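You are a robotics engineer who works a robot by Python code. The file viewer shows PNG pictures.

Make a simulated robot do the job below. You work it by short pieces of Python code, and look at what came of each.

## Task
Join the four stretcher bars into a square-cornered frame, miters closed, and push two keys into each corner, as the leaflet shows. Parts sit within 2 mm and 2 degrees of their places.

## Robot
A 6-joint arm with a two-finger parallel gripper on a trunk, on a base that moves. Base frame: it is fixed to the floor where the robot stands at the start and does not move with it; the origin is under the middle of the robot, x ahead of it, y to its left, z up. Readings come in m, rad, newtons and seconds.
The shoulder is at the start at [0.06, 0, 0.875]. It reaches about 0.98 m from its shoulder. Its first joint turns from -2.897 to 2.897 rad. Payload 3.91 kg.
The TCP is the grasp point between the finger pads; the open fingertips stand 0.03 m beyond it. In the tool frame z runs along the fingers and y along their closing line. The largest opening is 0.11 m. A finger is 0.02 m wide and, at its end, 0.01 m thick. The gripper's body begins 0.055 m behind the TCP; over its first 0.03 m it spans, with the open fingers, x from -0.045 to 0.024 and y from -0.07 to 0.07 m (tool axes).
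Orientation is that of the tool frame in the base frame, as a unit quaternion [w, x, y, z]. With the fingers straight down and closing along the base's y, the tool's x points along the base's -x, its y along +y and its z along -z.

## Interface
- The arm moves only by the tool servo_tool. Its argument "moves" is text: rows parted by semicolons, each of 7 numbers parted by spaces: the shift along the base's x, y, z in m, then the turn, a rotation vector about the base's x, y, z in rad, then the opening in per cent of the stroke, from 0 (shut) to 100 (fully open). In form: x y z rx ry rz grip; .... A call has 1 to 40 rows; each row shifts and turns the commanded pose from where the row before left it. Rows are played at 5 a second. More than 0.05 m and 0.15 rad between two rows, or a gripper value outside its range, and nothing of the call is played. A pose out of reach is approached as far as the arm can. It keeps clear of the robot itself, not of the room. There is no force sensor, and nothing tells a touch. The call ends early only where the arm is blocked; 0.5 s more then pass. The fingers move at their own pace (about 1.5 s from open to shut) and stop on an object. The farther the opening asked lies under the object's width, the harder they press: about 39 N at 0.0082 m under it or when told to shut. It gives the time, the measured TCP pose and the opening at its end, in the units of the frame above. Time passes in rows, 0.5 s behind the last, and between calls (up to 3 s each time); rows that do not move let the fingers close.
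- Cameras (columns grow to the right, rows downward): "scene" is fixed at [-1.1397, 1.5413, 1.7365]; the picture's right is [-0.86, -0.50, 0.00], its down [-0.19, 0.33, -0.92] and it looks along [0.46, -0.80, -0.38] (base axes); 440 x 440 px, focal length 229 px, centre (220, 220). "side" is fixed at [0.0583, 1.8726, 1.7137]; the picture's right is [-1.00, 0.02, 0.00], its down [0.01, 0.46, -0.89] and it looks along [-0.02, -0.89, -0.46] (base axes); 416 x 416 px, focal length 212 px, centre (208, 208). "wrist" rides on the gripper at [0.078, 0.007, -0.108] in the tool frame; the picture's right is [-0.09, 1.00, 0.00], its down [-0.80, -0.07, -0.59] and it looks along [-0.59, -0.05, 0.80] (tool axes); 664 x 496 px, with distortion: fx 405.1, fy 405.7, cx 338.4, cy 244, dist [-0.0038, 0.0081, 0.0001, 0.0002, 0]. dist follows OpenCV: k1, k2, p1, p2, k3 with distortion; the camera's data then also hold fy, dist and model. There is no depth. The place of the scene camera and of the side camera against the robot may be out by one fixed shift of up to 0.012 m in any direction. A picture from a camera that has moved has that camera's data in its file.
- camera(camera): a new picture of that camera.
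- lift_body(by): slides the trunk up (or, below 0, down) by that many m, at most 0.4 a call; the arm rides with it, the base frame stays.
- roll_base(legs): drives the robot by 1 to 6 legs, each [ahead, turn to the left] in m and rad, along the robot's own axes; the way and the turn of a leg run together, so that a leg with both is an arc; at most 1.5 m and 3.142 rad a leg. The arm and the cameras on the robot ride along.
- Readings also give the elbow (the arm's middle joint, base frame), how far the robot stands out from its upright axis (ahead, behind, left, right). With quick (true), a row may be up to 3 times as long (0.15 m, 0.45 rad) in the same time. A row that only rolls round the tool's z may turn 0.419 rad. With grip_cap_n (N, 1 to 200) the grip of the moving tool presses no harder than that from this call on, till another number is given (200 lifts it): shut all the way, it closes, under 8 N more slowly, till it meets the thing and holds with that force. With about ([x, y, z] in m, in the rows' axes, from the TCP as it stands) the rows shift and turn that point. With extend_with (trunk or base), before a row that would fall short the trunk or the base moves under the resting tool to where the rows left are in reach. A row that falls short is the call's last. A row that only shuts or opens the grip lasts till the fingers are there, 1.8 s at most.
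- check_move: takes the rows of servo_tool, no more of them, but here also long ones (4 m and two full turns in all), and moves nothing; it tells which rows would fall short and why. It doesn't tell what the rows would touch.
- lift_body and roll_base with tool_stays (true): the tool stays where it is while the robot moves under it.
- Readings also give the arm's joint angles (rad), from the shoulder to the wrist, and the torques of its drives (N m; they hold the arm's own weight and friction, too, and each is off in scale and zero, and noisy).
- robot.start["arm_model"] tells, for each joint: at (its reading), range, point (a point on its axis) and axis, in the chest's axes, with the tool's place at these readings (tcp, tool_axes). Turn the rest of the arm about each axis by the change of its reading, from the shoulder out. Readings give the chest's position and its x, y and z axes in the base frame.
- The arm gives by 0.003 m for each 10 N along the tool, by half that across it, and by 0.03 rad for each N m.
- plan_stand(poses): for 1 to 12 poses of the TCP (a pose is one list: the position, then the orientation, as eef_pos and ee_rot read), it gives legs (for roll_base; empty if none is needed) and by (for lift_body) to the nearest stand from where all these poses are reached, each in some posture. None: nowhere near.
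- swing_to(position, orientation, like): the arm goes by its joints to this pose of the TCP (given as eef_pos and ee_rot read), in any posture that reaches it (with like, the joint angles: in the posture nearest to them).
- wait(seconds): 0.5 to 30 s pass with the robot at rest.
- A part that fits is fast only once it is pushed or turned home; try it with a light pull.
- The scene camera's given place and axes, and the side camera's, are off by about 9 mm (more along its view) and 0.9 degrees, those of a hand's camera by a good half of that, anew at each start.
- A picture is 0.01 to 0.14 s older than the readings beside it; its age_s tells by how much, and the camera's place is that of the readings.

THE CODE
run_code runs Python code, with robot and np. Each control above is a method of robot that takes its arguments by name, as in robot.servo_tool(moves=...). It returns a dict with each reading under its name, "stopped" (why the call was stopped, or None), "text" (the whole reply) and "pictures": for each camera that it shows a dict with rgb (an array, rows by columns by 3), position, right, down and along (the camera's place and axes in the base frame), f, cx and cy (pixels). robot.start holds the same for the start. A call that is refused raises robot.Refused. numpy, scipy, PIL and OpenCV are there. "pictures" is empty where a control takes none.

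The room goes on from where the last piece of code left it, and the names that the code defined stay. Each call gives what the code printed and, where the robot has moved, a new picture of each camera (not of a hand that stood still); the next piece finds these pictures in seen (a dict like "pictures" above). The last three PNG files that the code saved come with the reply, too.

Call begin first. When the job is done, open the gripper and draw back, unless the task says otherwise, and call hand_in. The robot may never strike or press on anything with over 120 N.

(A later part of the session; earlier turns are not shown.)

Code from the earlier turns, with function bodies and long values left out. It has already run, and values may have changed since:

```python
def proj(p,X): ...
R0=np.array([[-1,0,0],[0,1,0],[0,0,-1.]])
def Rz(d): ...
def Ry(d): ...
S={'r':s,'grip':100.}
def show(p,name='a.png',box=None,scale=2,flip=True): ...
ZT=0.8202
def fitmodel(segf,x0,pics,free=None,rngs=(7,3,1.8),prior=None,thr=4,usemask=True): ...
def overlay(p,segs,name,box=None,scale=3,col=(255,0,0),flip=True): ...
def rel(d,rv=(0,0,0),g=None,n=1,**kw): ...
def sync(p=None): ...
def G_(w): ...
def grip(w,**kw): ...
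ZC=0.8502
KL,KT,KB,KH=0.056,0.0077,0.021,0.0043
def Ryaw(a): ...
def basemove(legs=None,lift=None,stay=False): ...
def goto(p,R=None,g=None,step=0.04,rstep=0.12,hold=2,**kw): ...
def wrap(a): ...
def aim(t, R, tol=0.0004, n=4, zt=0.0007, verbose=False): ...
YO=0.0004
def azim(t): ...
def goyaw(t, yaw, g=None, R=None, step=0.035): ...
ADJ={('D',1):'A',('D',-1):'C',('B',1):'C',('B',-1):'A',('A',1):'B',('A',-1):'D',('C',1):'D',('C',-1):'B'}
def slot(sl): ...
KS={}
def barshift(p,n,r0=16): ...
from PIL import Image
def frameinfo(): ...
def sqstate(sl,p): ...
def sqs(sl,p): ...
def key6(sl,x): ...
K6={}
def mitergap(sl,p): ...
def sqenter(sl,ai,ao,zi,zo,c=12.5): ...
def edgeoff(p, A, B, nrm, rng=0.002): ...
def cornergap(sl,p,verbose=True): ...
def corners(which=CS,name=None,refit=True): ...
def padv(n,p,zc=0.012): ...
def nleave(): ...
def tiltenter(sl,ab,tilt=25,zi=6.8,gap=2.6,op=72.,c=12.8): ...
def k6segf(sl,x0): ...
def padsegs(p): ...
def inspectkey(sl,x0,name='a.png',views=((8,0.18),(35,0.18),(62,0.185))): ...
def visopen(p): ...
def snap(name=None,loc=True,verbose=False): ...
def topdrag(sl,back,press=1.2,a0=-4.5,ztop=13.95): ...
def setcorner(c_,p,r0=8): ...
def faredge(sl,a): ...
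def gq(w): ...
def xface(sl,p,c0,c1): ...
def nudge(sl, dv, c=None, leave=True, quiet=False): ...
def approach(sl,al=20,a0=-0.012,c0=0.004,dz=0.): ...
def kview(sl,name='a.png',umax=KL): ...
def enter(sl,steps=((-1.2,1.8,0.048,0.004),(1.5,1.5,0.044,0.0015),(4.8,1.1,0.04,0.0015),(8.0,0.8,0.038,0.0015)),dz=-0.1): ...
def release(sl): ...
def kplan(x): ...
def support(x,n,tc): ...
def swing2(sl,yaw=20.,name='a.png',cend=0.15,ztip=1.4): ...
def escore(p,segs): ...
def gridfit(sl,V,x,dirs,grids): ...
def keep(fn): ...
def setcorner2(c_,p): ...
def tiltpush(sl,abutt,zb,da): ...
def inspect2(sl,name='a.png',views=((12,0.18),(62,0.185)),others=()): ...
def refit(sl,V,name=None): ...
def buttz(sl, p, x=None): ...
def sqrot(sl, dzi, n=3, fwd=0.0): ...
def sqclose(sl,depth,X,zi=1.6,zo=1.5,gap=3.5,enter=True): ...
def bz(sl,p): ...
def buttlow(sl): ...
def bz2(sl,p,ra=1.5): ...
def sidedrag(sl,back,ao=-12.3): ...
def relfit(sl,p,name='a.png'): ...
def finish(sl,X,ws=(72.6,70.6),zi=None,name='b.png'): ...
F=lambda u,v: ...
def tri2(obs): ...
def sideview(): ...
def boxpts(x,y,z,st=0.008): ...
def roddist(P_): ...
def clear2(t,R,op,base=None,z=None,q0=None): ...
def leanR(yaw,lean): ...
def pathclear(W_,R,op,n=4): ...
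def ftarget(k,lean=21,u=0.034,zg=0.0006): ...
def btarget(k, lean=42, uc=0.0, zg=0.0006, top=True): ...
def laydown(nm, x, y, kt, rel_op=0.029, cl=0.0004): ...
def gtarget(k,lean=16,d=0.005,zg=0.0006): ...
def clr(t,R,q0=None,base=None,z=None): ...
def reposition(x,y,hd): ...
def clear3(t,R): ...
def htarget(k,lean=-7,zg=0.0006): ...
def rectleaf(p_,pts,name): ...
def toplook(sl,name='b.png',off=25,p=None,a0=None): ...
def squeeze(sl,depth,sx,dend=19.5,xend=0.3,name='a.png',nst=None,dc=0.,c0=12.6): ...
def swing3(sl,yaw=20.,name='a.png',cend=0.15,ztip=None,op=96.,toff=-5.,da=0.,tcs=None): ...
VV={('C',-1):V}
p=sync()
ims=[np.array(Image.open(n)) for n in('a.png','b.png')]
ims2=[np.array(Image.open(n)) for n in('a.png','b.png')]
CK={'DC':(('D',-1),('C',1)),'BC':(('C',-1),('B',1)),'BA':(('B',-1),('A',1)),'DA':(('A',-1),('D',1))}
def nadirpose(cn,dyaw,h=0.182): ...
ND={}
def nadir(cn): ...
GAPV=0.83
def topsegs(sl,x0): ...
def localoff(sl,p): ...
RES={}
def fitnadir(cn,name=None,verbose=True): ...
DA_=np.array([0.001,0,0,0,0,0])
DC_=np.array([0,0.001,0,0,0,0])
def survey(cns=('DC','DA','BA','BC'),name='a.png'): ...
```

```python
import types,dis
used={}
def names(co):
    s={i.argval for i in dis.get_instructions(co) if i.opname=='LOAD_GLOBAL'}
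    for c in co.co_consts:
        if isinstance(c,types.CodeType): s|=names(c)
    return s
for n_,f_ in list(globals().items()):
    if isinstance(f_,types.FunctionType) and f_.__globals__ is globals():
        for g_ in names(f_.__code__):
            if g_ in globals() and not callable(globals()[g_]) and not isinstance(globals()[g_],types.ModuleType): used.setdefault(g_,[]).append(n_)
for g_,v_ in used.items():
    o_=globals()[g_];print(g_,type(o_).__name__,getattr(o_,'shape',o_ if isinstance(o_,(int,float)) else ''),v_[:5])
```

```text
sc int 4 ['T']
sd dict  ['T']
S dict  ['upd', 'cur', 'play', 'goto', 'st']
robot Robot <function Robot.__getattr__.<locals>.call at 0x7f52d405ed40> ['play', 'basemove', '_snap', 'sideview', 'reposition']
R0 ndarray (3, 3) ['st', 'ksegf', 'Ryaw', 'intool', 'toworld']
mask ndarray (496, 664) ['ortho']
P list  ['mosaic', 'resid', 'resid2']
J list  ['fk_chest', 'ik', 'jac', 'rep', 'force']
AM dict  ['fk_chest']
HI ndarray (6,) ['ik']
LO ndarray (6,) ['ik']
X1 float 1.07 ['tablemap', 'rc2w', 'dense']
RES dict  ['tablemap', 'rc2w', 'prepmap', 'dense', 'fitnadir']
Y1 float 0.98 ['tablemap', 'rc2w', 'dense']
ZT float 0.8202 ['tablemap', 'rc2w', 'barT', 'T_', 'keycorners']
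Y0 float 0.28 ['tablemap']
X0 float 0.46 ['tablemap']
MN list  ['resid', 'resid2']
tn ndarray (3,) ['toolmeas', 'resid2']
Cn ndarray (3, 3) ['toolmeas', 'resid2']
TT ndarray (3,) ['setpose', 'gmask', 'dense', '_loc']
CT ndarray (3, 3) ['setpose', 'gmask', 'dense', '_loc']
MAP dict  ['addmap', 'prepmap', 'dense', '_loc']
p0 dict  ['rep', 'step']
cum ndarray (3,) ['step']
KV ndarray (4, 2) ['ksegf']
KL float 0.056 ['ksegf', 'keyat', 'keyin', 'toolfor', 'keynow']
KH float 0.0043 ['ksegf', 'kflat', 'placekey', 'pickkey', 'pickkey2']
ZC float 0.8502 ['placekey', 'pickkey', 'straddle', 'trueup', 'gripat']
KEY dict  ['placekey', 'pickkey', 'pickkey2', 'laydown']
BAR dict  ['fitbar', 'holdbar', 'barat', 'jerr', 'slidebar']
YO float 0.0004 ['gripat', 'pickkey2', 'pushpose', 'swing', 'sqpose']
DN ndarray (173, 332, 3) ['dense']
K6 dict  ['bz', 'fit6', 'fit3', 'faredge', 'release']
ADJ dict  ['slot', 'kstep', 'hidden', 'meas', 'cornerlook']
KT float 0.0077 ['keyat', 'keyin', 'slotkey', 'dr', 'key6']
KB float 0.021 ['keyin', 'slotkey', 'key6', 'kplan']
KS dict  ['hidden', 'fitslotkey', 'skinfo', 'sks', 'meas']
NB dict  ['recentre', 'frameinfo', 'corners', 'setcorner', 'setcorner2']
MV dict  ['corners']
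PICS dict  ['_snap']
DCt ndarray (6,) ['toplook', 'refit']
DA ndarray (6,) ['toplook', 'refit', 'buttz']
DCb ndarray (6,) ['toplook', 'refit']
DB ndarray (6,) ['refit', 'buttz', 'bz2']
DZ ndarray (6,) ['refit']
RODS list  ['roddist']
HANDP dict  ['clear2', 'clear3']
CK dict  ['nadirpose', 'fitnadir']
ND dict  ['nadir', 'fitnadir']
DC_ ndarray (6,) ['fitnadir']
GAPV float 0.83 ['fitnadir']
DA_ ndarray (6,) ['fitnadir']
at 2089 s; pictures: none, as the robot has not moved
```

```python
RES=0.0007;SV={}
def fitnadir(cn,name=None,verbose=True):
    ps=ND[cn]
    for sl in CK[cn]:
        rows=[]
        for p in ps:
            x=K6[sl].copy();x[1]=0.0002;x[2]=np.radians(6.6);x[3]=GAPV/(x[0]*1e3+0.8);x[4]=-0.00042;x[5]=0;sf=topsegs(sl,x)
            best=max(((escore(p,sf(x+DA_*da+DC_*dc,p)),da,dc) for da in np.arange(-2,2.1,0.25) for dc in np.arange(-1.2,1.3,0.3)));x=x+DA_*best[1]+DC_*best[2]
            x,i=fitmodel(topsegs(sl,x),x,[p],free=[0,1,2],rngs=(1.5,1.2),prior=[0.004,0.004,0.1,1,1,1],usemask=False)
            sx,sy=localoff(sl,p);P_=kplan(x);rows.append([x[0]*1e3-sx,np.degrees(x[2])-6.75,P_[3,1]+sy,x[1]*1e3+sy,sx,sy,i['n'],i['med'],x[0],x[1],x[2]])
        r=np.array(rows);m=r.mean(0);SV[sl]=m[:6]
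        x=K6[sl].copy();x[:3]=m[8:11];x[3]=GAPV/(x[0]*1e3+0.8);x[4]=-0.00042;x[5]=0;K6[sl]=x;KS[sl]=x[:4].copy()
        if verbose: print(cn,sl,'depth %.2f yaw %+.2f butt gap %.2f tip gap %.2f | X %.2f Y %.2f |'%tuple(m[:6]),'d',r[:,0].round(2),'yaw',r[:,1].round(2),r[:,7])
    g=np.array([cornergap(CK[cn][0],p,False) for p in ps]);sl=CK[cn][0];SV[cn]=dict(zip((sl[0],ADJ[sl]),g.mean(0)))
    if verbose: print('   miter: %s out %.2f, %s out %.2f'%(sl[0],g[:,0].mean(),ADJ[sl],g[:,1].mean()),g.round(2).tolist())
    p=ps[1];O,e1,e2,zc=slot(sl);u=proj(p,np.r_[O-0.008*e1+0.008*e2,ZT+0.012])[0]
    return overlay(p,sum([topsegs(s_,K6[s_])(K6[s_],p) for s_ in CK[cn]],[]),name,box=(int(u[0]-80),max(0,int(u[1]-80)),int(u[0]+80),max(0,int(u[1]-80))+160),scale=4)
survey()
```

```text
DC ('D', -1) depth 22.74 yaw +0.44 butt gap -0.08 tip gap -0.50 | X -0.03 Y 0.18 | d [22.77 22.76 22.68] yaw [0.34 0.27 0.73] [0.05 0.05 0.1 ]
DC ('C', 1) depth 24.01 yaw -0.61 butt gap -0.11 tip gap 0.52 | X 0.04 Y 0.12 | d [23.86 24.02 24.16] yaw [-0.16 -0.74 -0.94] [0.09 0.08 0.1 ]
   miter: D out nan, C out nan [[0.79, -0.28], [0.82, -0.3], [nan, nan]]
DA ('A', -1) depth 23.76 yaw +1.00 butt gap 0.60 tip gap -0.36 | X 0.59 Y -0.02 | d [23.74 23.79 23.74] yaw [0.93 0.91 1.16] [0.1  0.09 0.15]
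DA ('D', 1) depth 23.41 yaw +0.00 butt gap -0.08 tip gap -0.06 | X 0.33 Y 0.25 | d [23.44 23.42 23.36] yaw [-0.01 -0.01  0.03] [0.06 0.06 0.05]
   miter: A out nan, D out nan [[nan, nan], [nan, nan], [1.18, -0.43]]
BA ('B', -1) depth 25.29 yaw +0.22 butt gap -0.18 tip gap -0.38 | X -0.14 Y -0.02 | d [25.27 25.34 25.26] yaw [0.36 0.19 0.13] [0.05 0.05 0.05]
BA ('A', 1) depth 24.24 yaw +0.74 butt gap 0.91 tip gap 0.20 | X -0.40 Y 0.24 | d [24.41 24.16 24.15] yaw [0.53 0.82 0.89] [0.05 0.05 0.05]
   miter: B out nan, A out nan [[nan, nan], [nan, nan], [nan, nan]]
BC ('C', -1) depth 23.36 yaw -0.55 butt gap 0.06 tip gap 0.62 | X 0.27 Y -0.09 | d [23.31 23.4  23.37] yaw [-0.53 -0.58 -0.53] [0.04 0.09 0.05]
BC ('B', 1) depth 23.32 yaw +0.16 butt gap 0.28 tip gap 0.15 | X 0.08 Y 0.09 | d [23.38 23.31 23.27] yaw [0.11 0.13 0.24] [0.04 0.05 0.06]
   miter: C out nan, B out nan [[nan, nan], [0.41, 0.38], [0.39, 0.43]]
at 2117 s; pictures: scene, wrist, side, a.png
```

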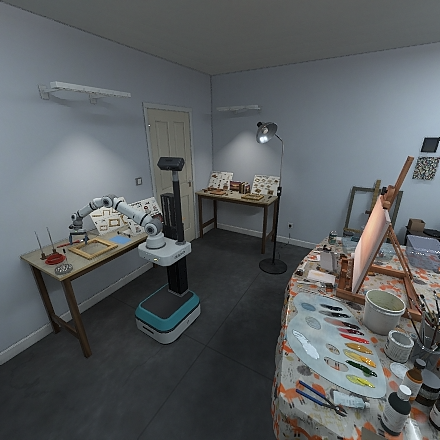

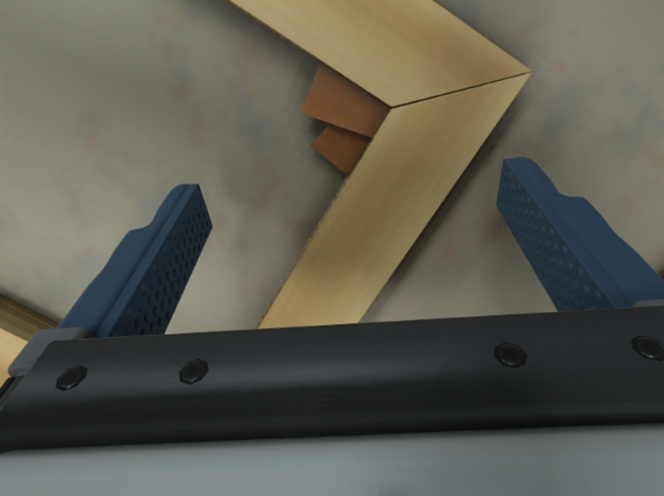

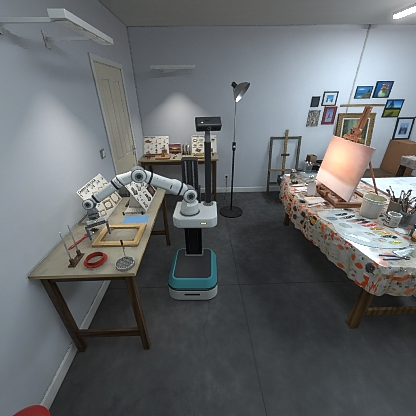

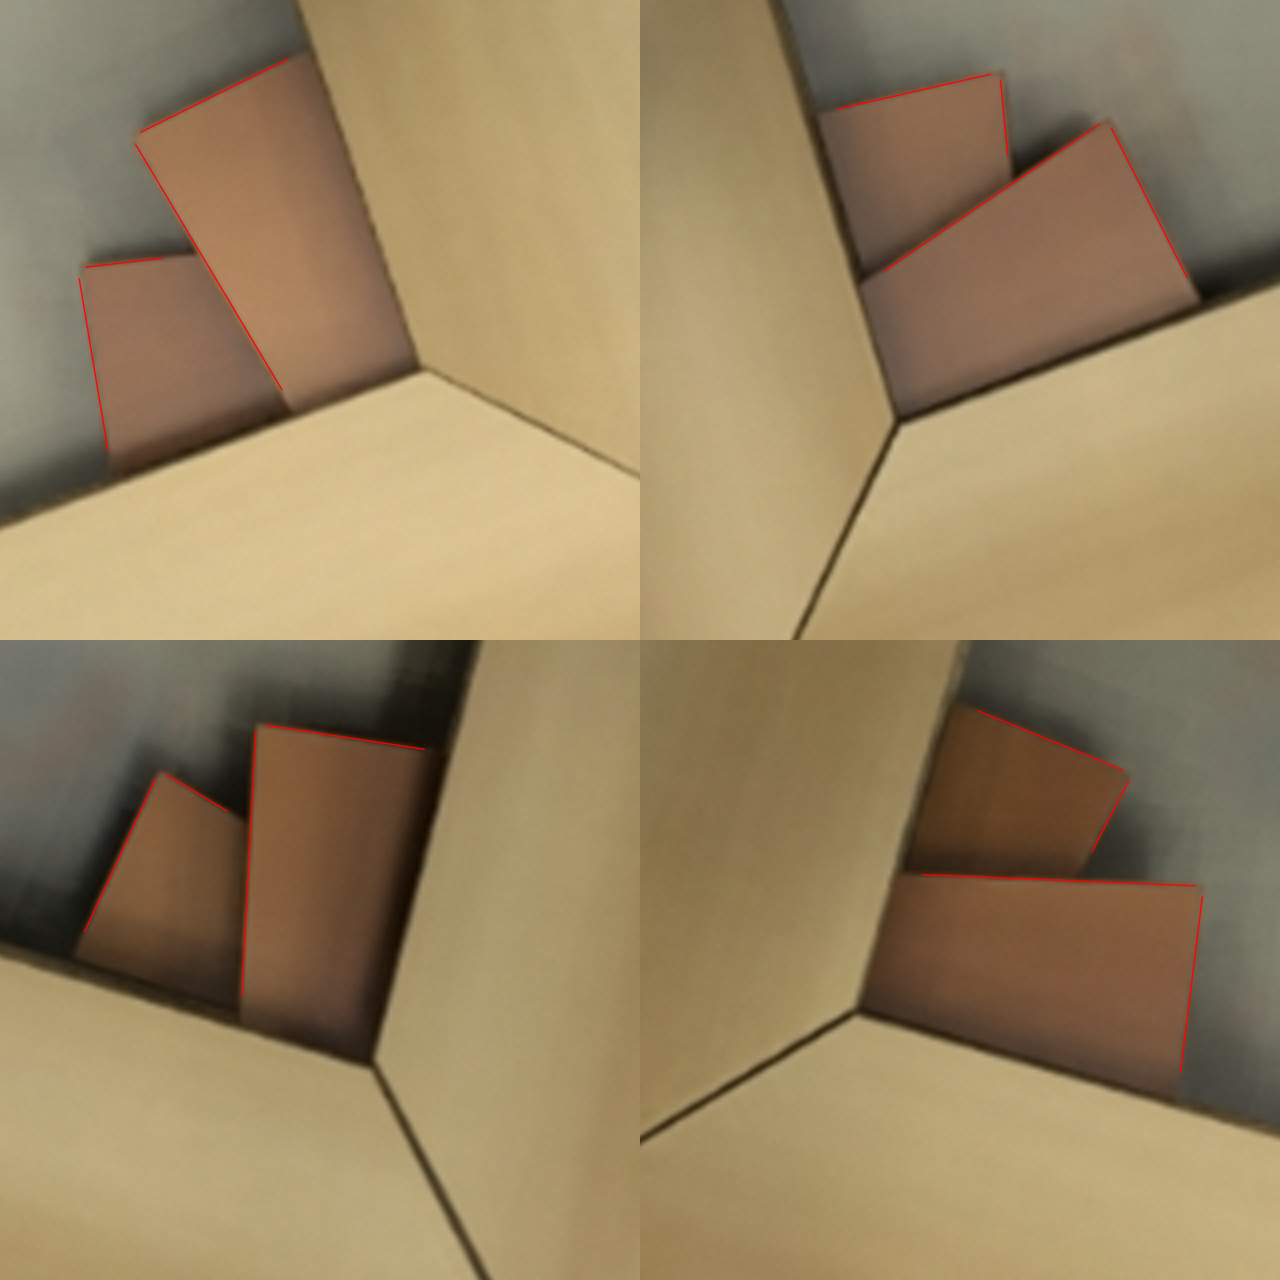

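```python
def pinchpose(sl,ac,ci,co,zt):
    # closing line across the adjacent bar; inner pad at c=ci, outer pad at c=co (mm); camera behind the key's butt if the wrist allows
    O,e1,e2,zc=slot(sl);yaw=np.arctan2(e1[1],e1[0])
    if abs(wrap(azim(np.r_[O,0])-yaw))>2.8: yaw+=np.pi
    R=Ryaw(yaw);m=O+(e1*ac+e2*(ci+co)/2)/1e3
    return np.r_[m,ZC-0.0003+zt/1e3]-R[:,1]*YO,R,(ci-co)/1e3,yaw
def pinchstate(sl,p):
    O,e1,e2,zc=slot(sl);m=p['t']+p['Rt'][:,1]*YO+p['Rt'][:,2]*0.02;return np.array([(m[:2]-O)@e1,(m[:2]-O)@e2,p['t'][2]-ZC+0.0003])*1e3
sl=('B',-1);fb=kplan(K6[sl])[2];print(fb)
t,R,op,yaw=pinchpose(sl,fb[0]-7,fb[1]+4.5,-38.1-4.5,7.0)
goto([S['cp'][0],S['cp'][1],0.91],hold=0);goyaw(np.r_[t[:2],0.89],yaw,g=G_(op));p=sync()
goto(t+[0,0,0.001],step=0.008);p=aim(t,R,tol=0.0005,zt=0.0008,n=4)
print(pinchstate(sl,p),(fb[1]-38.1)/2,p['open'],p['nm'],'X %.2f Y %.2f'%(barshift(p,'B',r0=8),barshift(p,'A',r0=6)))
show(p,'a.png',box=(200,120,520,335),scale=4)
```

```text
[-28.6916  20.6818]
[-35.9445  -8.1829   7.4827] -8.709112033297739 0.0673427085562368 1 X 0.21 Y 0.19
at 2125 s; pictures: scene, wrist, side, a.png
```

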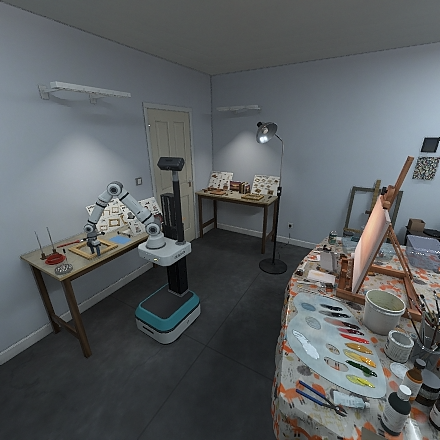

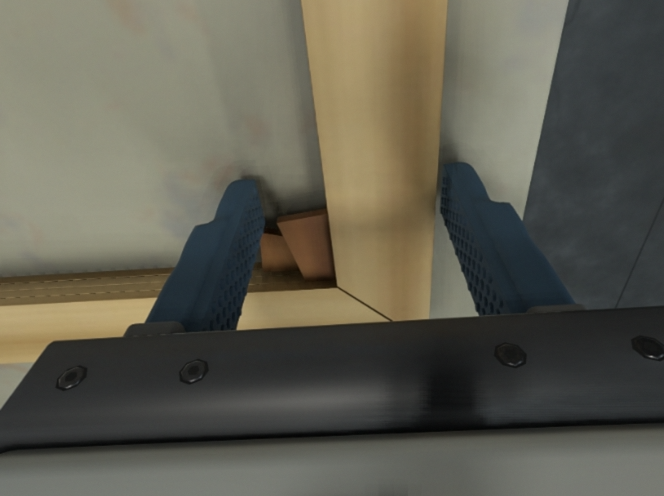

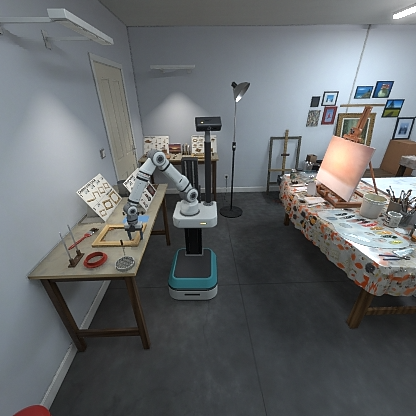

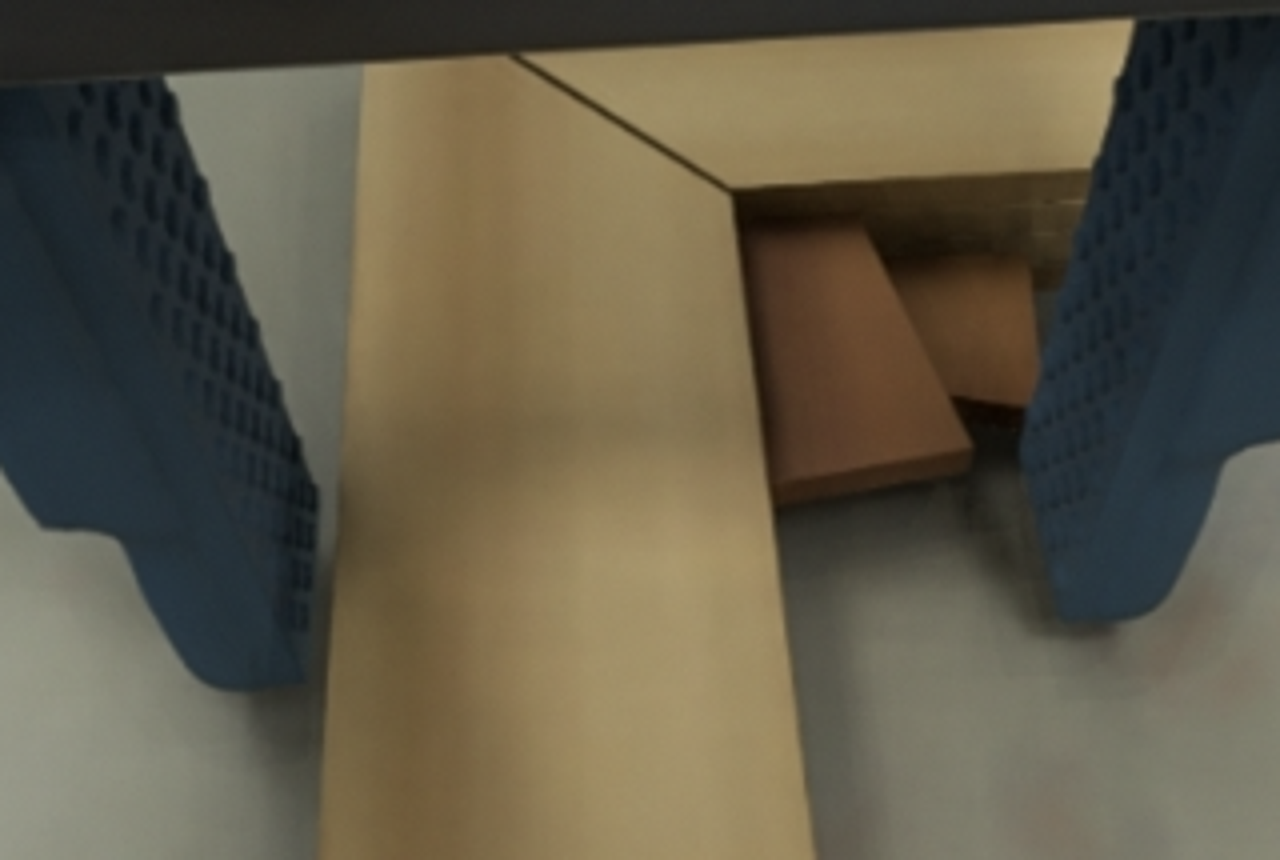

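```python
O,e1,e2,zc=slot(sl)
def relst(p,sl):
    s_=pinchstate(sl,p);O,e1,e2,zc=slot(sl)
    sx=edgeoff(p,O+0.002*e2,O+0.03*e2,e1);sy=edgeoff(p,O-0.035*e1,O-0.075*e1,-e2)
    return np.array([s_[0]-sx,s_[1]+sy,s_[2],sx,sy])
for it in range(3):
    s_=relst(p,sl);e=-8.75-s_[1];print(s_.round(2))
    if -0.25<e<0.35: break
    rel(np.r_[e2*e*0.8/1e3,0]);rel((0,0,0));p=snap()
grip(0,grip_cap_n=3);p=snap();s0=relst(p,sl);print('pinched',p['open'],s0.round(2));pA=p
assert 0.057<p['open']<0.061
for it in range(4):
    s_=relst(p,sl);e=(s0[0]-0.95)-s_[0]
    if abs(e)<0.22: break
    rel(np.r_[e1*e*0.75/1e3,0]);rel((0,0,0));p=snap();print(relst(p,sl).round(2),p['open'])
Image.fromarray(np.hstack([pA['rgb'][170:330,240:400][::-1,::-1],p['rgb'][170:330,240:400][::-1,::-1]])).resize((1280,640),Image.BICUBIC).save('a.png')
```

```text
[-36.37  -7.94   7.48   0.43   0.24]
[-36.78  -8.84   7.33   0.49   0.28]
pinched 0.0586 [-36.49  -8.76   7.03   0.5    0.55]
[-36.86  -8.68   6.78   0.14   0.07] 0.0586
[-36.81  -8.68   6.69   0.04   0.1 ] 0.0586
[-37.37  -8.71   7.03  -0.52   0.4 ] 0.0586
at 2138 s; pictures: scene, wrist, side, a.png
```

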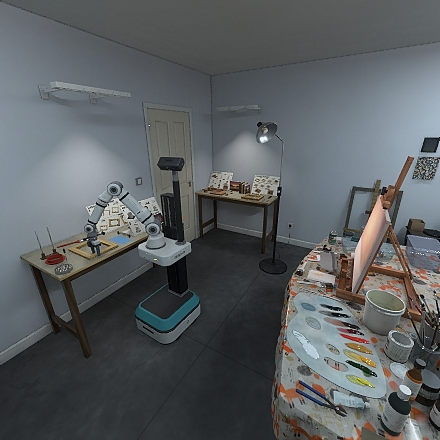

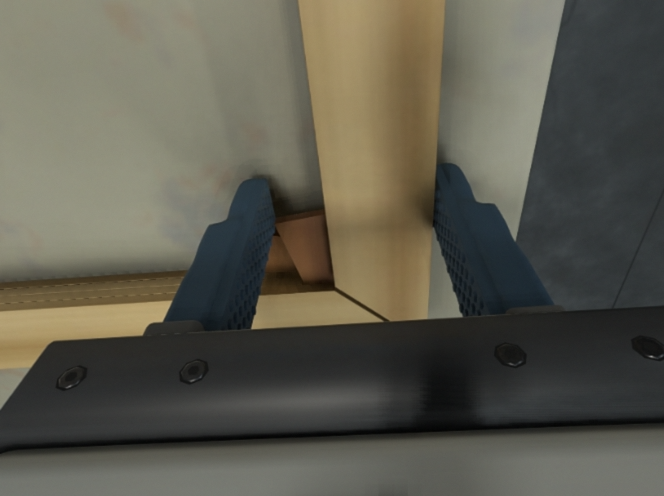

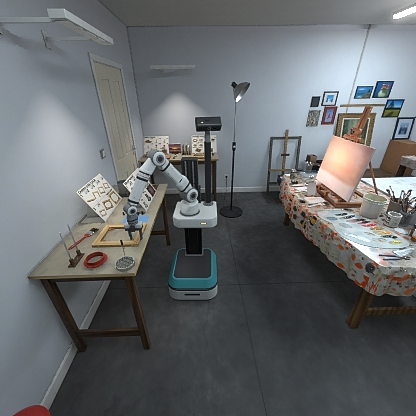

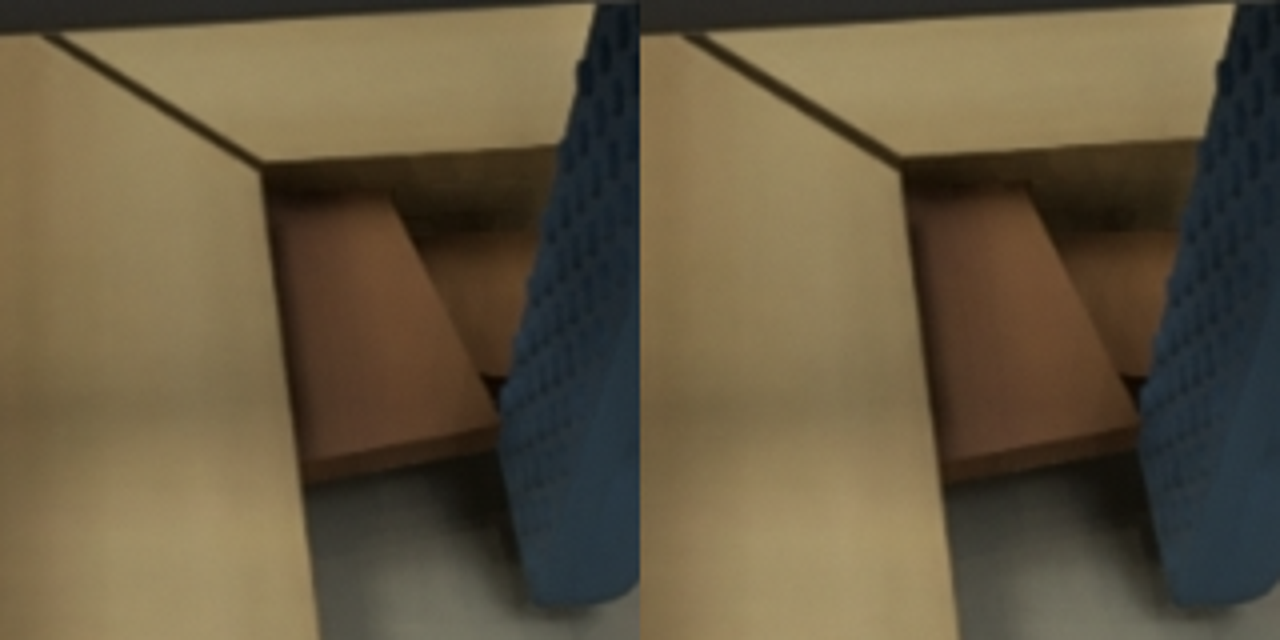

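```python
grip(0.066,grip_cap_n=200);rel((0,0,0.04),n=4);sync()
K6[sl][0]=0.0239
G4=keep(lambda:corners([('B',-1),('B',1),('D',-1),('D',1)],'a.png'));frameinfo()
```

```text
('B', -1) X in/out -0.03 -0.22  Y in/out 0.15 -0.04 line [-0.58 -0.49 -0.57] gap [1.72 1.57 1.67] => B out by 1.94, A out by 0.40
('B', 1) X in/out 0.14 -0.05  Y in/out 0.14 -0.02 line [-0.21 -0.17 -0.21] gap [0.5  0.45 0.52] => B out by 0.63, C out by 0.07
('D', -1) X in/out -0.02 -0.13  Y in/out 0.08 0.02 line [-0.47 -0.55 -0.51] gap [0.43 0.24 0.16] => D out by 0.92, C out by -0.53
('D', 1) X in/out 0.10 -0.04  Y in/out 0.05 -0.08 line [0.29 0.28 0.31] gap [0.38 0.36 0.33] => D out by -0.16, A out by 0.67
inner lengths {'A': np.float64(179.1), 'B': np.float64(228.62), 'C': np.float64(178.7), 'D': np.float64(228.28)} angle errors {'DC': np.float64(0.06), 'DA': np.float64(-0.05), 'BC': np.float64(-0.05), 'BA': np.float64(-0.16)}
{'A': (array([543.38, 610.87]), np.float64(90.02)), 'B': (array([657.66, 700.15]), np.float64(-0.14)), 'C': (array([771.83, 610.53]), np.float64(269.91)), 'D': (array([657.55, 521.25]), np.float64(179.97))}
at 2162 s; pictures: scene, wrist, side, a.png
```

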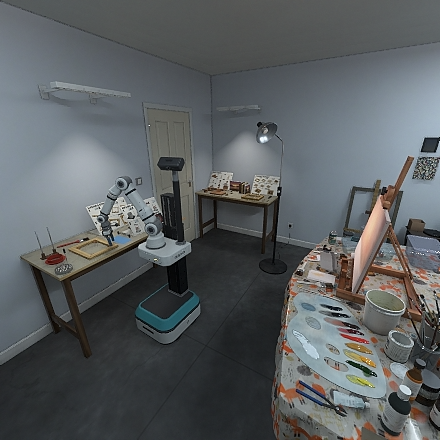

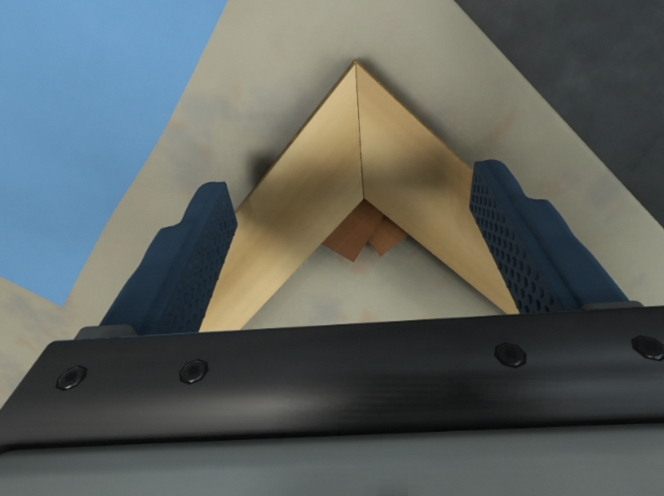

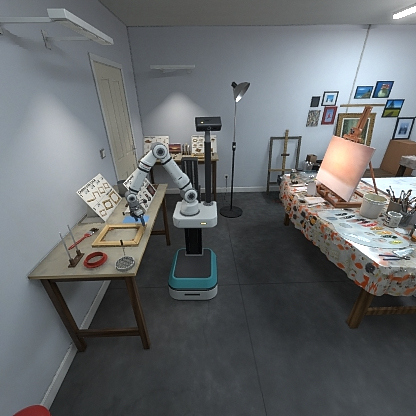

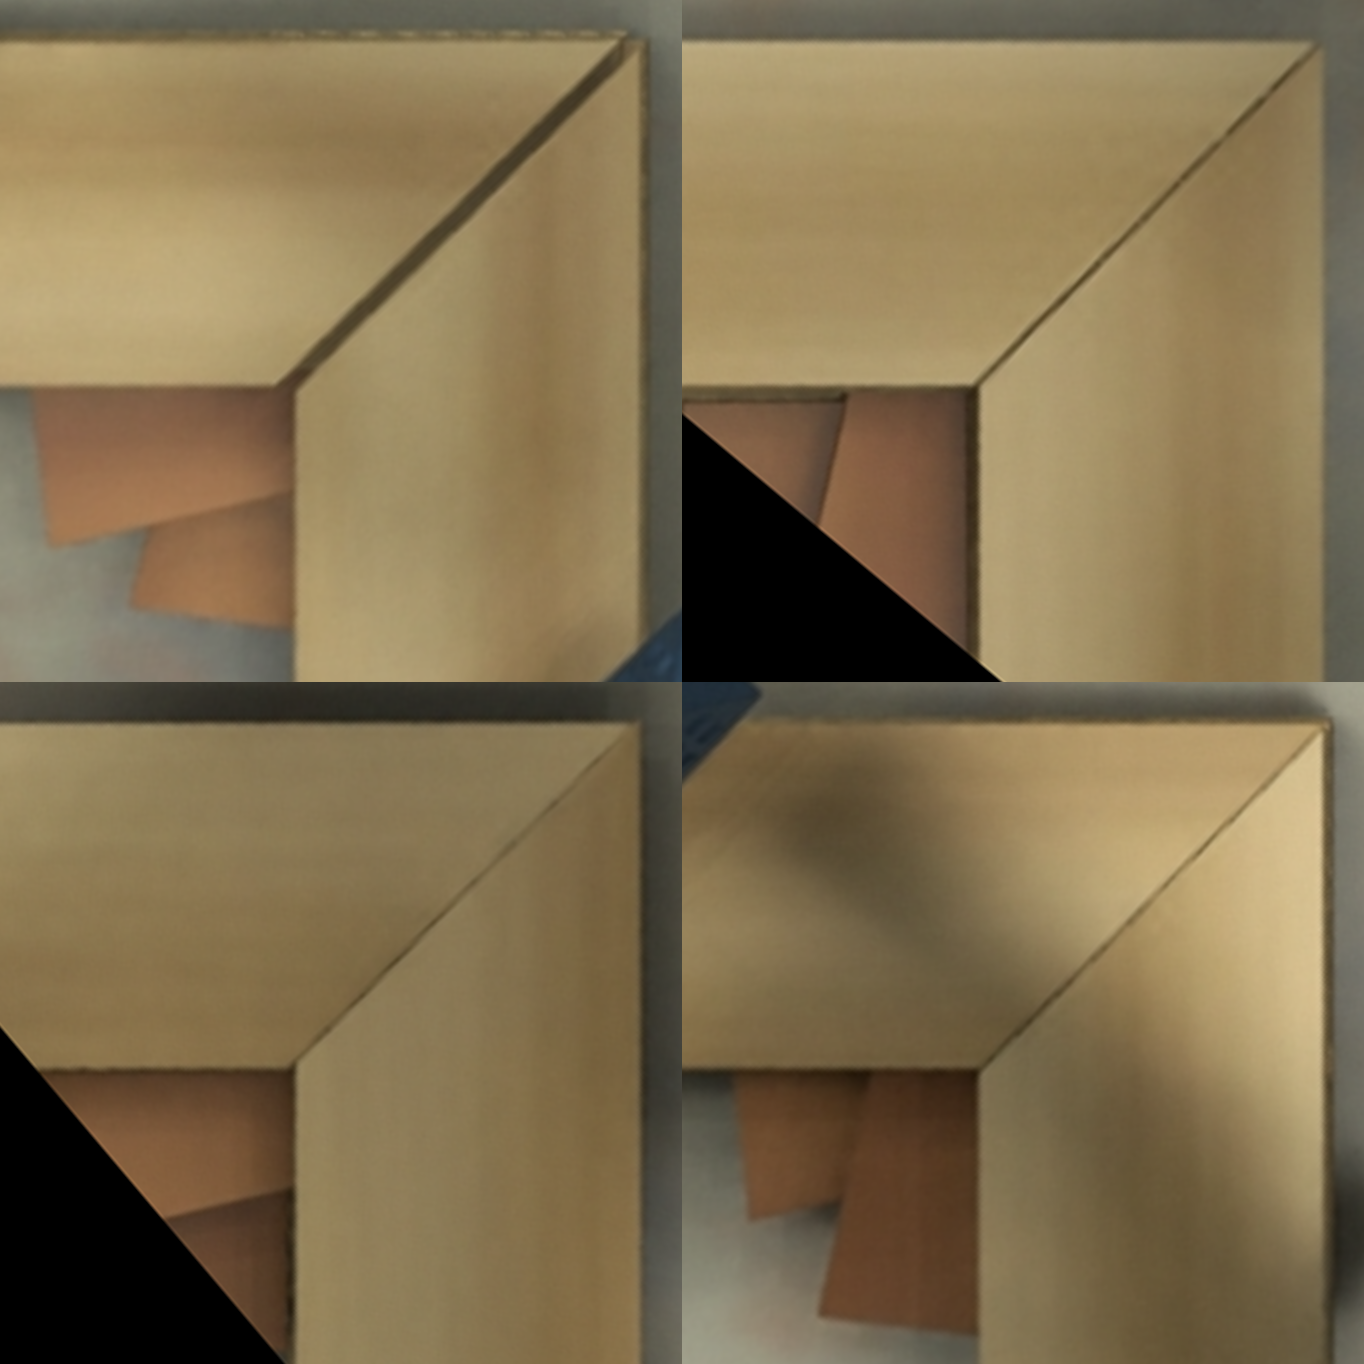

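```python
p=nudge(('B',-1),-1.35)
p=nudge(('C',1),+0.65)
p=nudge(('D',-1),-0.35)
G4=keep(lambda:corners([('D',-1),('D',1),('B',-1),('B',1)],'a.png'));frameinfo()
```

```text
nudge ('B', -1) want -1.16 at the finger, moved -1.40; op 84.4/84.1 17
  nudge ('C', 1) want 0.41 at the finger, moved 0.43; op 54.7/54.6 50
  nudge ('D', -1) want -0.30 at the finger, moved -0.46; op 84.4/84.2 49
('D', -1) X in/out 0.05 -0.05  Y in/out 0.16 0.02 line [-0.11 -0.02 -0.15] gap [0.48 0.3  0.23] => D out by 0.37, C out by 0.11
('D', 1) X in/out 0.00 -0.13  Y in/out -0.02 -0.20 line [0.24 0.3  0.33] gap [0.45 0.38 0.35] => D out by -0.13, A out by 0.69
('B', -1) X in/out -0.02 -0.36  Y in/out 0.18 -0.04 line [ 0.09  0.07 -0.01] gap [0.93 0.74 0.72] => B out by 0.49, A out by 0.63
('B', 1) X in/out 0.17 0.03  Y in/out 0.18 0.00 line [-0.2  -0.13 -0.14] gap [0.37 0.41 0.58] => B out by 0.54, C out by 0.10
inner lengths {'A': np.float64(177.57), 'B': np.float64(228.74), 'C': np.float64(177.95), 'D': np.float64(228.89)} angle errors {'DC': np.float64(0.05), 'DA': np.float64(0.09), 'BC': np.float64(0.14), 'BA': np.float64(0.19)}
{'A': (array([543.36, 610.11]), np.float64(90.01)), 'B': (array([657.7 , 699.31]), np.float64(0.2)), 'C': (array([772.17, 610.74]), np.float64(270.06)), 'D': (array([657.82, 521.55]), np.float64(180.11))}
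at 2208 s; pictures: scene, wrist, side, a.png
```

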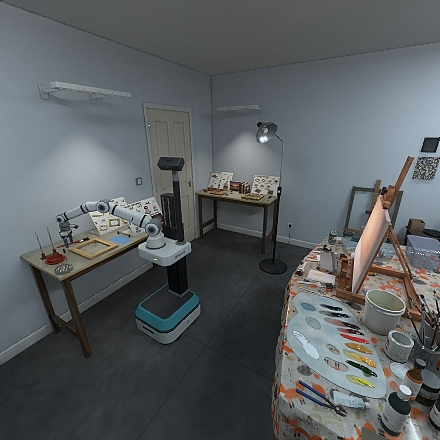

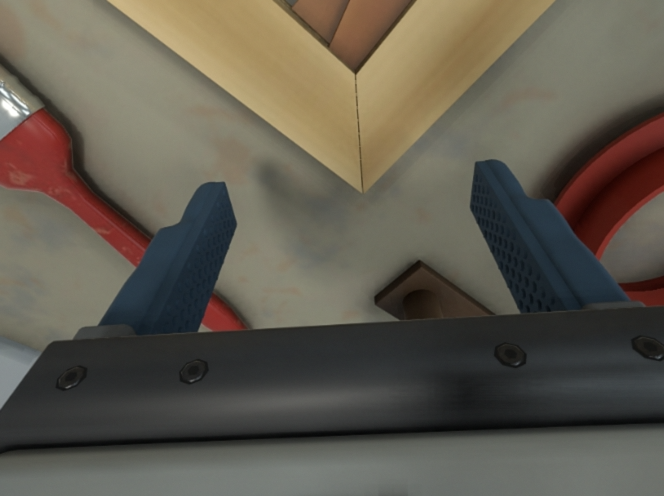

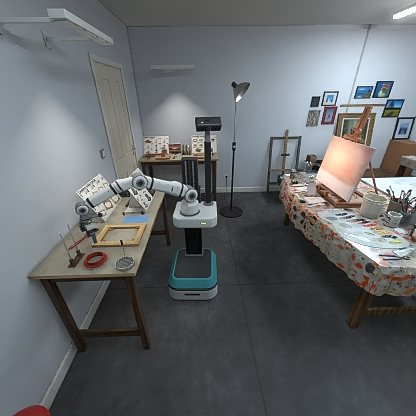

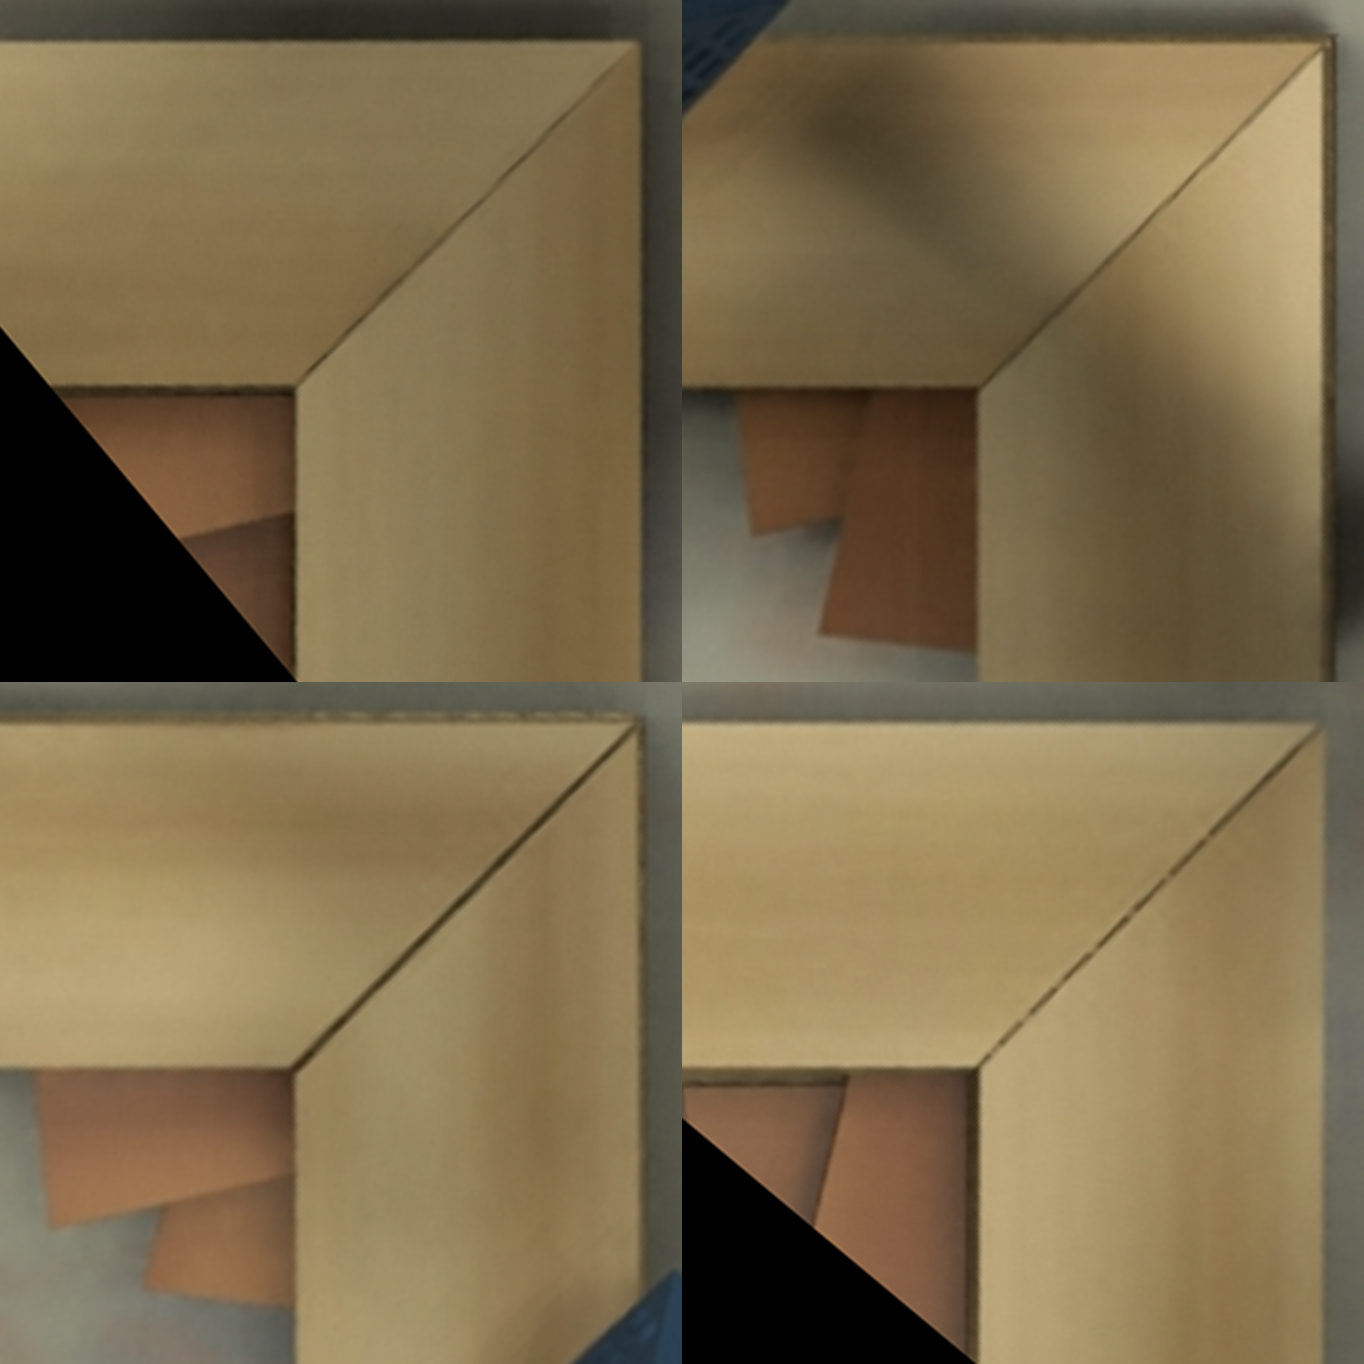

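```python
for s_ in K6: K6[s_][0]=SV[s_][0]/1e3 if s_!=('B',-1) else 0.0244
def localoff(sl,p):
    # both bars' inner top edges next to the keys, where they stand out against the keys
    O,e1,e2,zc=slot(sl)
    return edgeoff(p,O+0.003*e2,O+0.028*e2,e1,0.0015),edgeoff(p,O-0.003*e1,O-0.028*e1,-e2,0.0015)
survey(('BC','BA','DA','DC'))
```

```text
BC ('C', -1) depth 23.50 yaw -0.44 butt gap -0.04 tip gap 0.42 | X -0.00 Y 0.09 | d [23.49 23.5  23.5 ] yaw [-0.38 -0.53 -0.42] [0.03 0.06 0.04]
BC ('B', 1) depth 23.64 yaw +0.28 butt gap 0.21 tip gap -0.04 | X 0.05 Y 0.03 | d [23.59 23.67 23.64] yaw [0.36 0.25 0.23] [0.08 0.07 0.04]
   miter: C out nan, B out nan [[nan, nan], [0.1, 0.52], [0.1, 0.53]]
BA ('B', -1) depth 23.94 yaw +0.05 butt gap -0.08 tip gap -0.10 | X -0.14 Y -0.01 | d [23.86 23.99 23.97] yaw [ 0.09  0.09 -0.03] [0.05 0.09 0.05]
BA ('A', 1) depth 23.87 yaw +0.76 butt gap 0.63 tip gap -0.09 | X 0.04 Y -0.18 | d [23.86 23.85 23.89] yaw [0.6  0.9  0.77] [0.08 0.06 0.05]
   miter: B out nan, A out nan [[nan, nan], [nan, nan], [nan, nan]]
DA ('A', -1) depth 23.60 yaw +0.50 butt gap -0.21 tip gap -0.68 | X 0.05 Y 0.04 | d [23.59 23.65 23.55] yaw [0.51 0.31 0.68] [0.13 0.09 0.07]
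DA ('D', 1) depth 23.65 yaw -0.37 butt gap -0.04 tip gap 0.35 | X 0.02 Y 0.08 | d [23.7  23.65 23.59] yaw [-0.38 -0.31 -0.43] [0.07 0.06 0.03]
   miter: A out nan, D out nan [[nan, nan], [nan, nan], [2.59, -2.1]]
DC ('D', -1) depth 22.42 yaw +0.39 butt gap 0.44 tip gap 0.09 | X -0.02 Y 0.09 | d [22.45 22.46 22.36] yaw [0.29 0.21 0.67] [0.05 0.04 0.1 ]
DC ('C', 1) depth 23.78 yaw -0.22 butt gap -0.18 tip gap 0.06 | X 0.11 Y -0.03 | d [23.65 23.59 24.11] yaw [ 0.46  0.43 -1.54] [0.08 0.11 0.14]
   miter: D out nan, C out nan [[0.22, 0.21], [0.25, 0.23], [nan, nan]]
at 2237 s; pictures: scene, wrist, side, a.png
```

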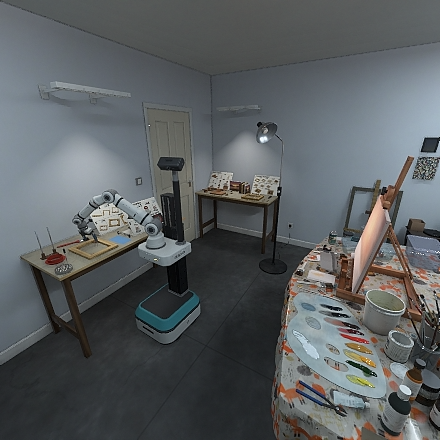

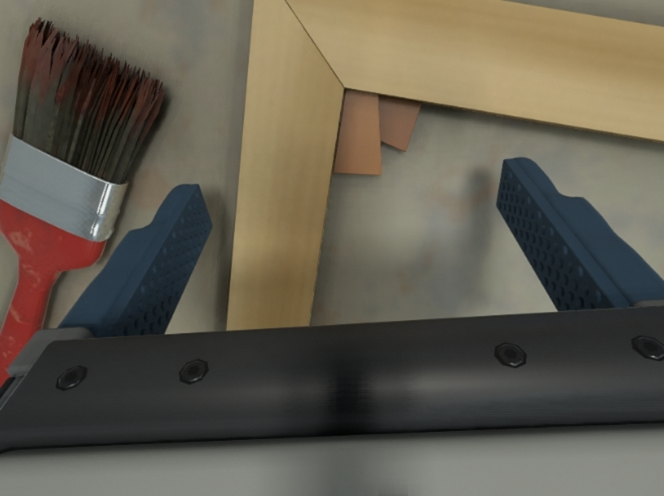

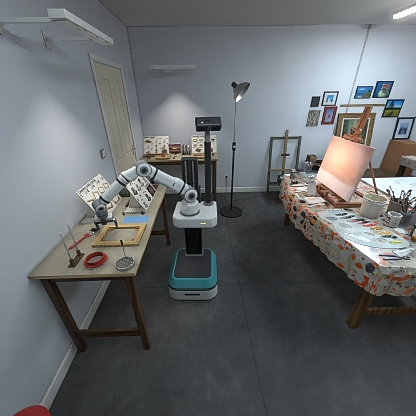

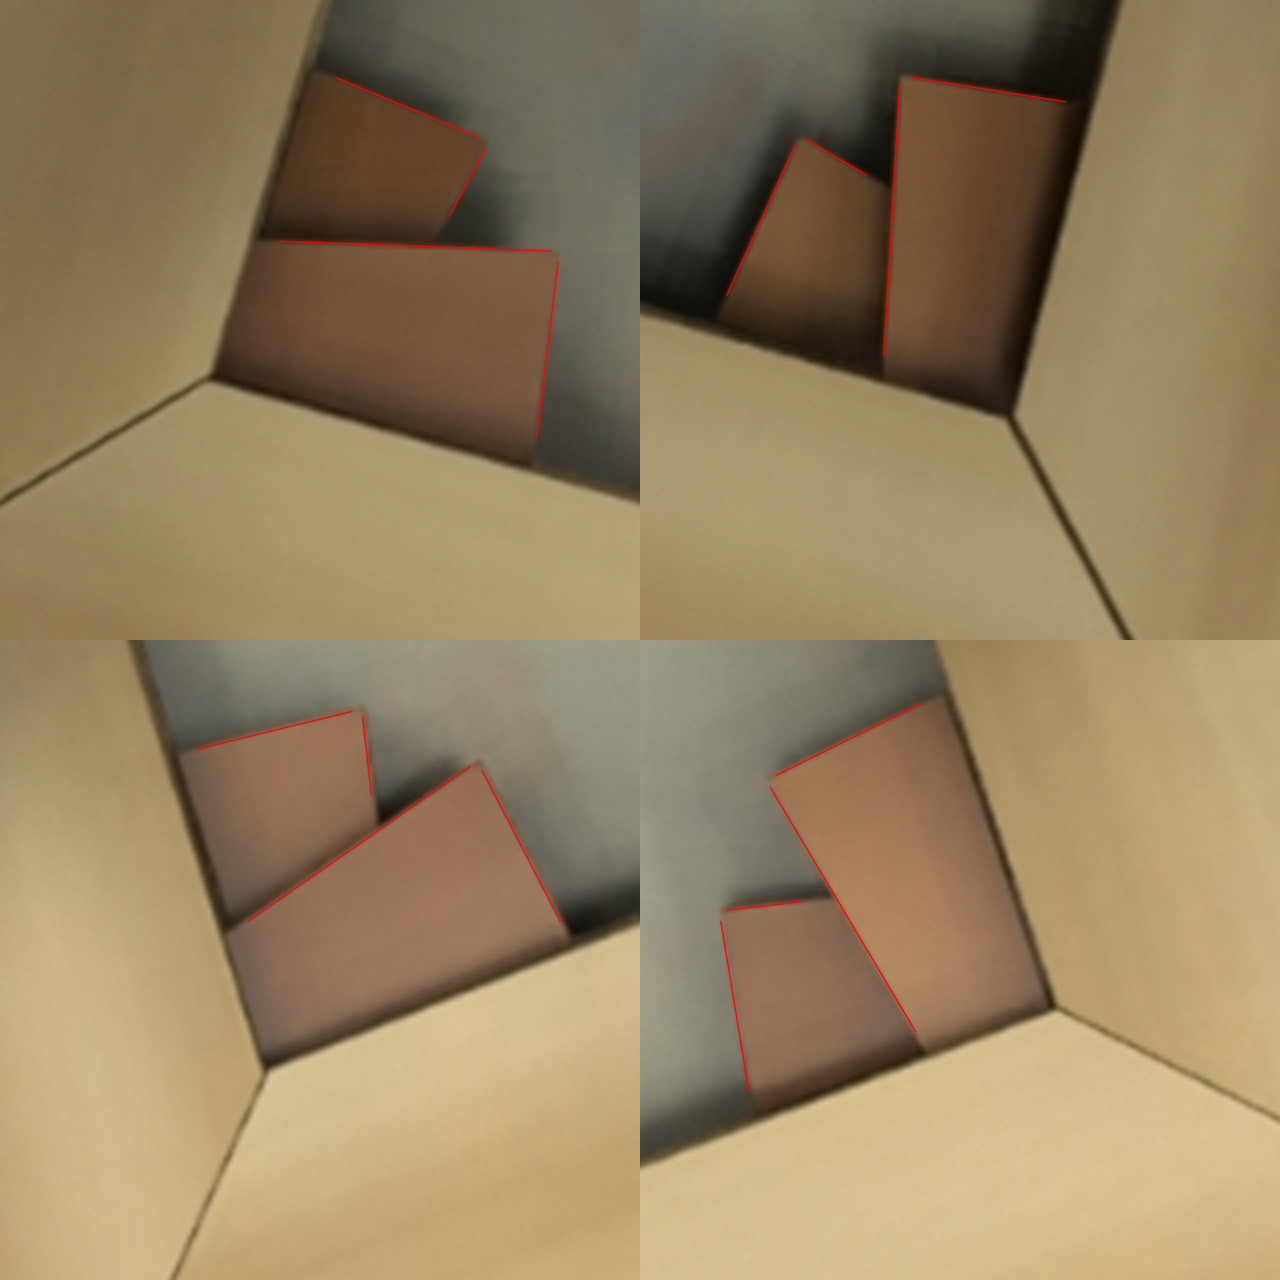

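```python
def deepen(sl,dv,c=18.,w=69.6,pre=None,zi=None):
    zi=(1.8 if sl[1]>0 else 5.5) if zi is None else zi;O,e1,e2,zc=slot(sl);sync()
    ao=38+dv+0.1;ai=ao-w;p=sqenter(sl,ai-5.0,ao+5.0,zi,zi,c=c);grip(p['oread']+0.0001 if False else gq(w+10)/1e3,grip_cap_n=200);p=snap()
    for it in range(5):
        s_=sqstate(sl,p);f0=xface(sl,p,c+16,c+36);e=f0+(ai+ao)/2-(s_[0]+s_[3])/2;ec=c-s_[1]
        if abs(e)<0.2 and abs(ec)<0.9 or it==4: break
        rel(np.r_[(e1*e*0.75+e2*ec*0.6)/1e3,0],n=1);rel((0,0,0));p=snap()
    print('  ',sl,'open ',sqs(sl,p),'off %.2f'%e,it)
    for w_ in([pre] if pre else [])+[w]:
        grip(w_/1e3,grip_cap_n=200);p=snap();print('   shut ',sqs(sl,p),'bar moved %.2f (want %.2f)'%(xface(sl,p,c+16,c+36)-f0,dv))
        grip((w_+8)/1e3,grip_cap_n=200)
    rel((0,0,0.035),n=3);K6[sl][0]=0.0242;return p
p=deepen(('D',-1),0.0,c=18.,pre=70.6)
p=deepen(('C',1),0.2,c=18.)
survey(('DC',))
```

```text
   ('D', -1) open  inner a -37.0 c 17.7 z 4.9 | outer a 43.1 c 17.9 z 4.7 | op 80.1 off 0.20 2
   shut  inner a -32.5 c 17.7 z 5.7 | outer a 38.5 c 17.8 z 5.6 | op 71.0 bar moved 0.18 (want 0.00)
   shut  inner a -31.9 c 17.9 z 5.3 | outer a 38.3 c 18.1 z 5.2 | op 70.2 bar moved 0.10 (want 0.00)
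   ('C', 1) open  inner a -36.7 c 18.2 z 1.3 | outer a 43.3 c 18.4 z 1.5 | op 80.0 off 0.25 4
   shut  inner a -31.8 c 18.2 z 2.1 | outer a 38.4 c 18.4 z 2.2 | op 70.2 bar moved -0.06 (want 0.20)
DC ('D', -1) depth 23.76 yaw +0.06 butt gap -0.08 tip gap -0.12 | X 0.13 Y 0.17 | d [23.76 23.78 23.73] yaw [ 0.06 -0.06  0.17] [0.04 0.04 0.05]
DC ('C', 1) depth 23.77 yaw -0.59 butt gap -0.08 tip gap 0.52 | X 0.18 Y 0.12 | d [23.82 23.62 23.86] yaw [-0.74 -0.   -1.02] [0.07 0.06 0.1 ]
   miter: D out nan, C out nan [[0.35, 0.22], [0.37, 0.25], [nan, nan]]
at 2269 s; pictures: scene, wrist, side, a.png
```

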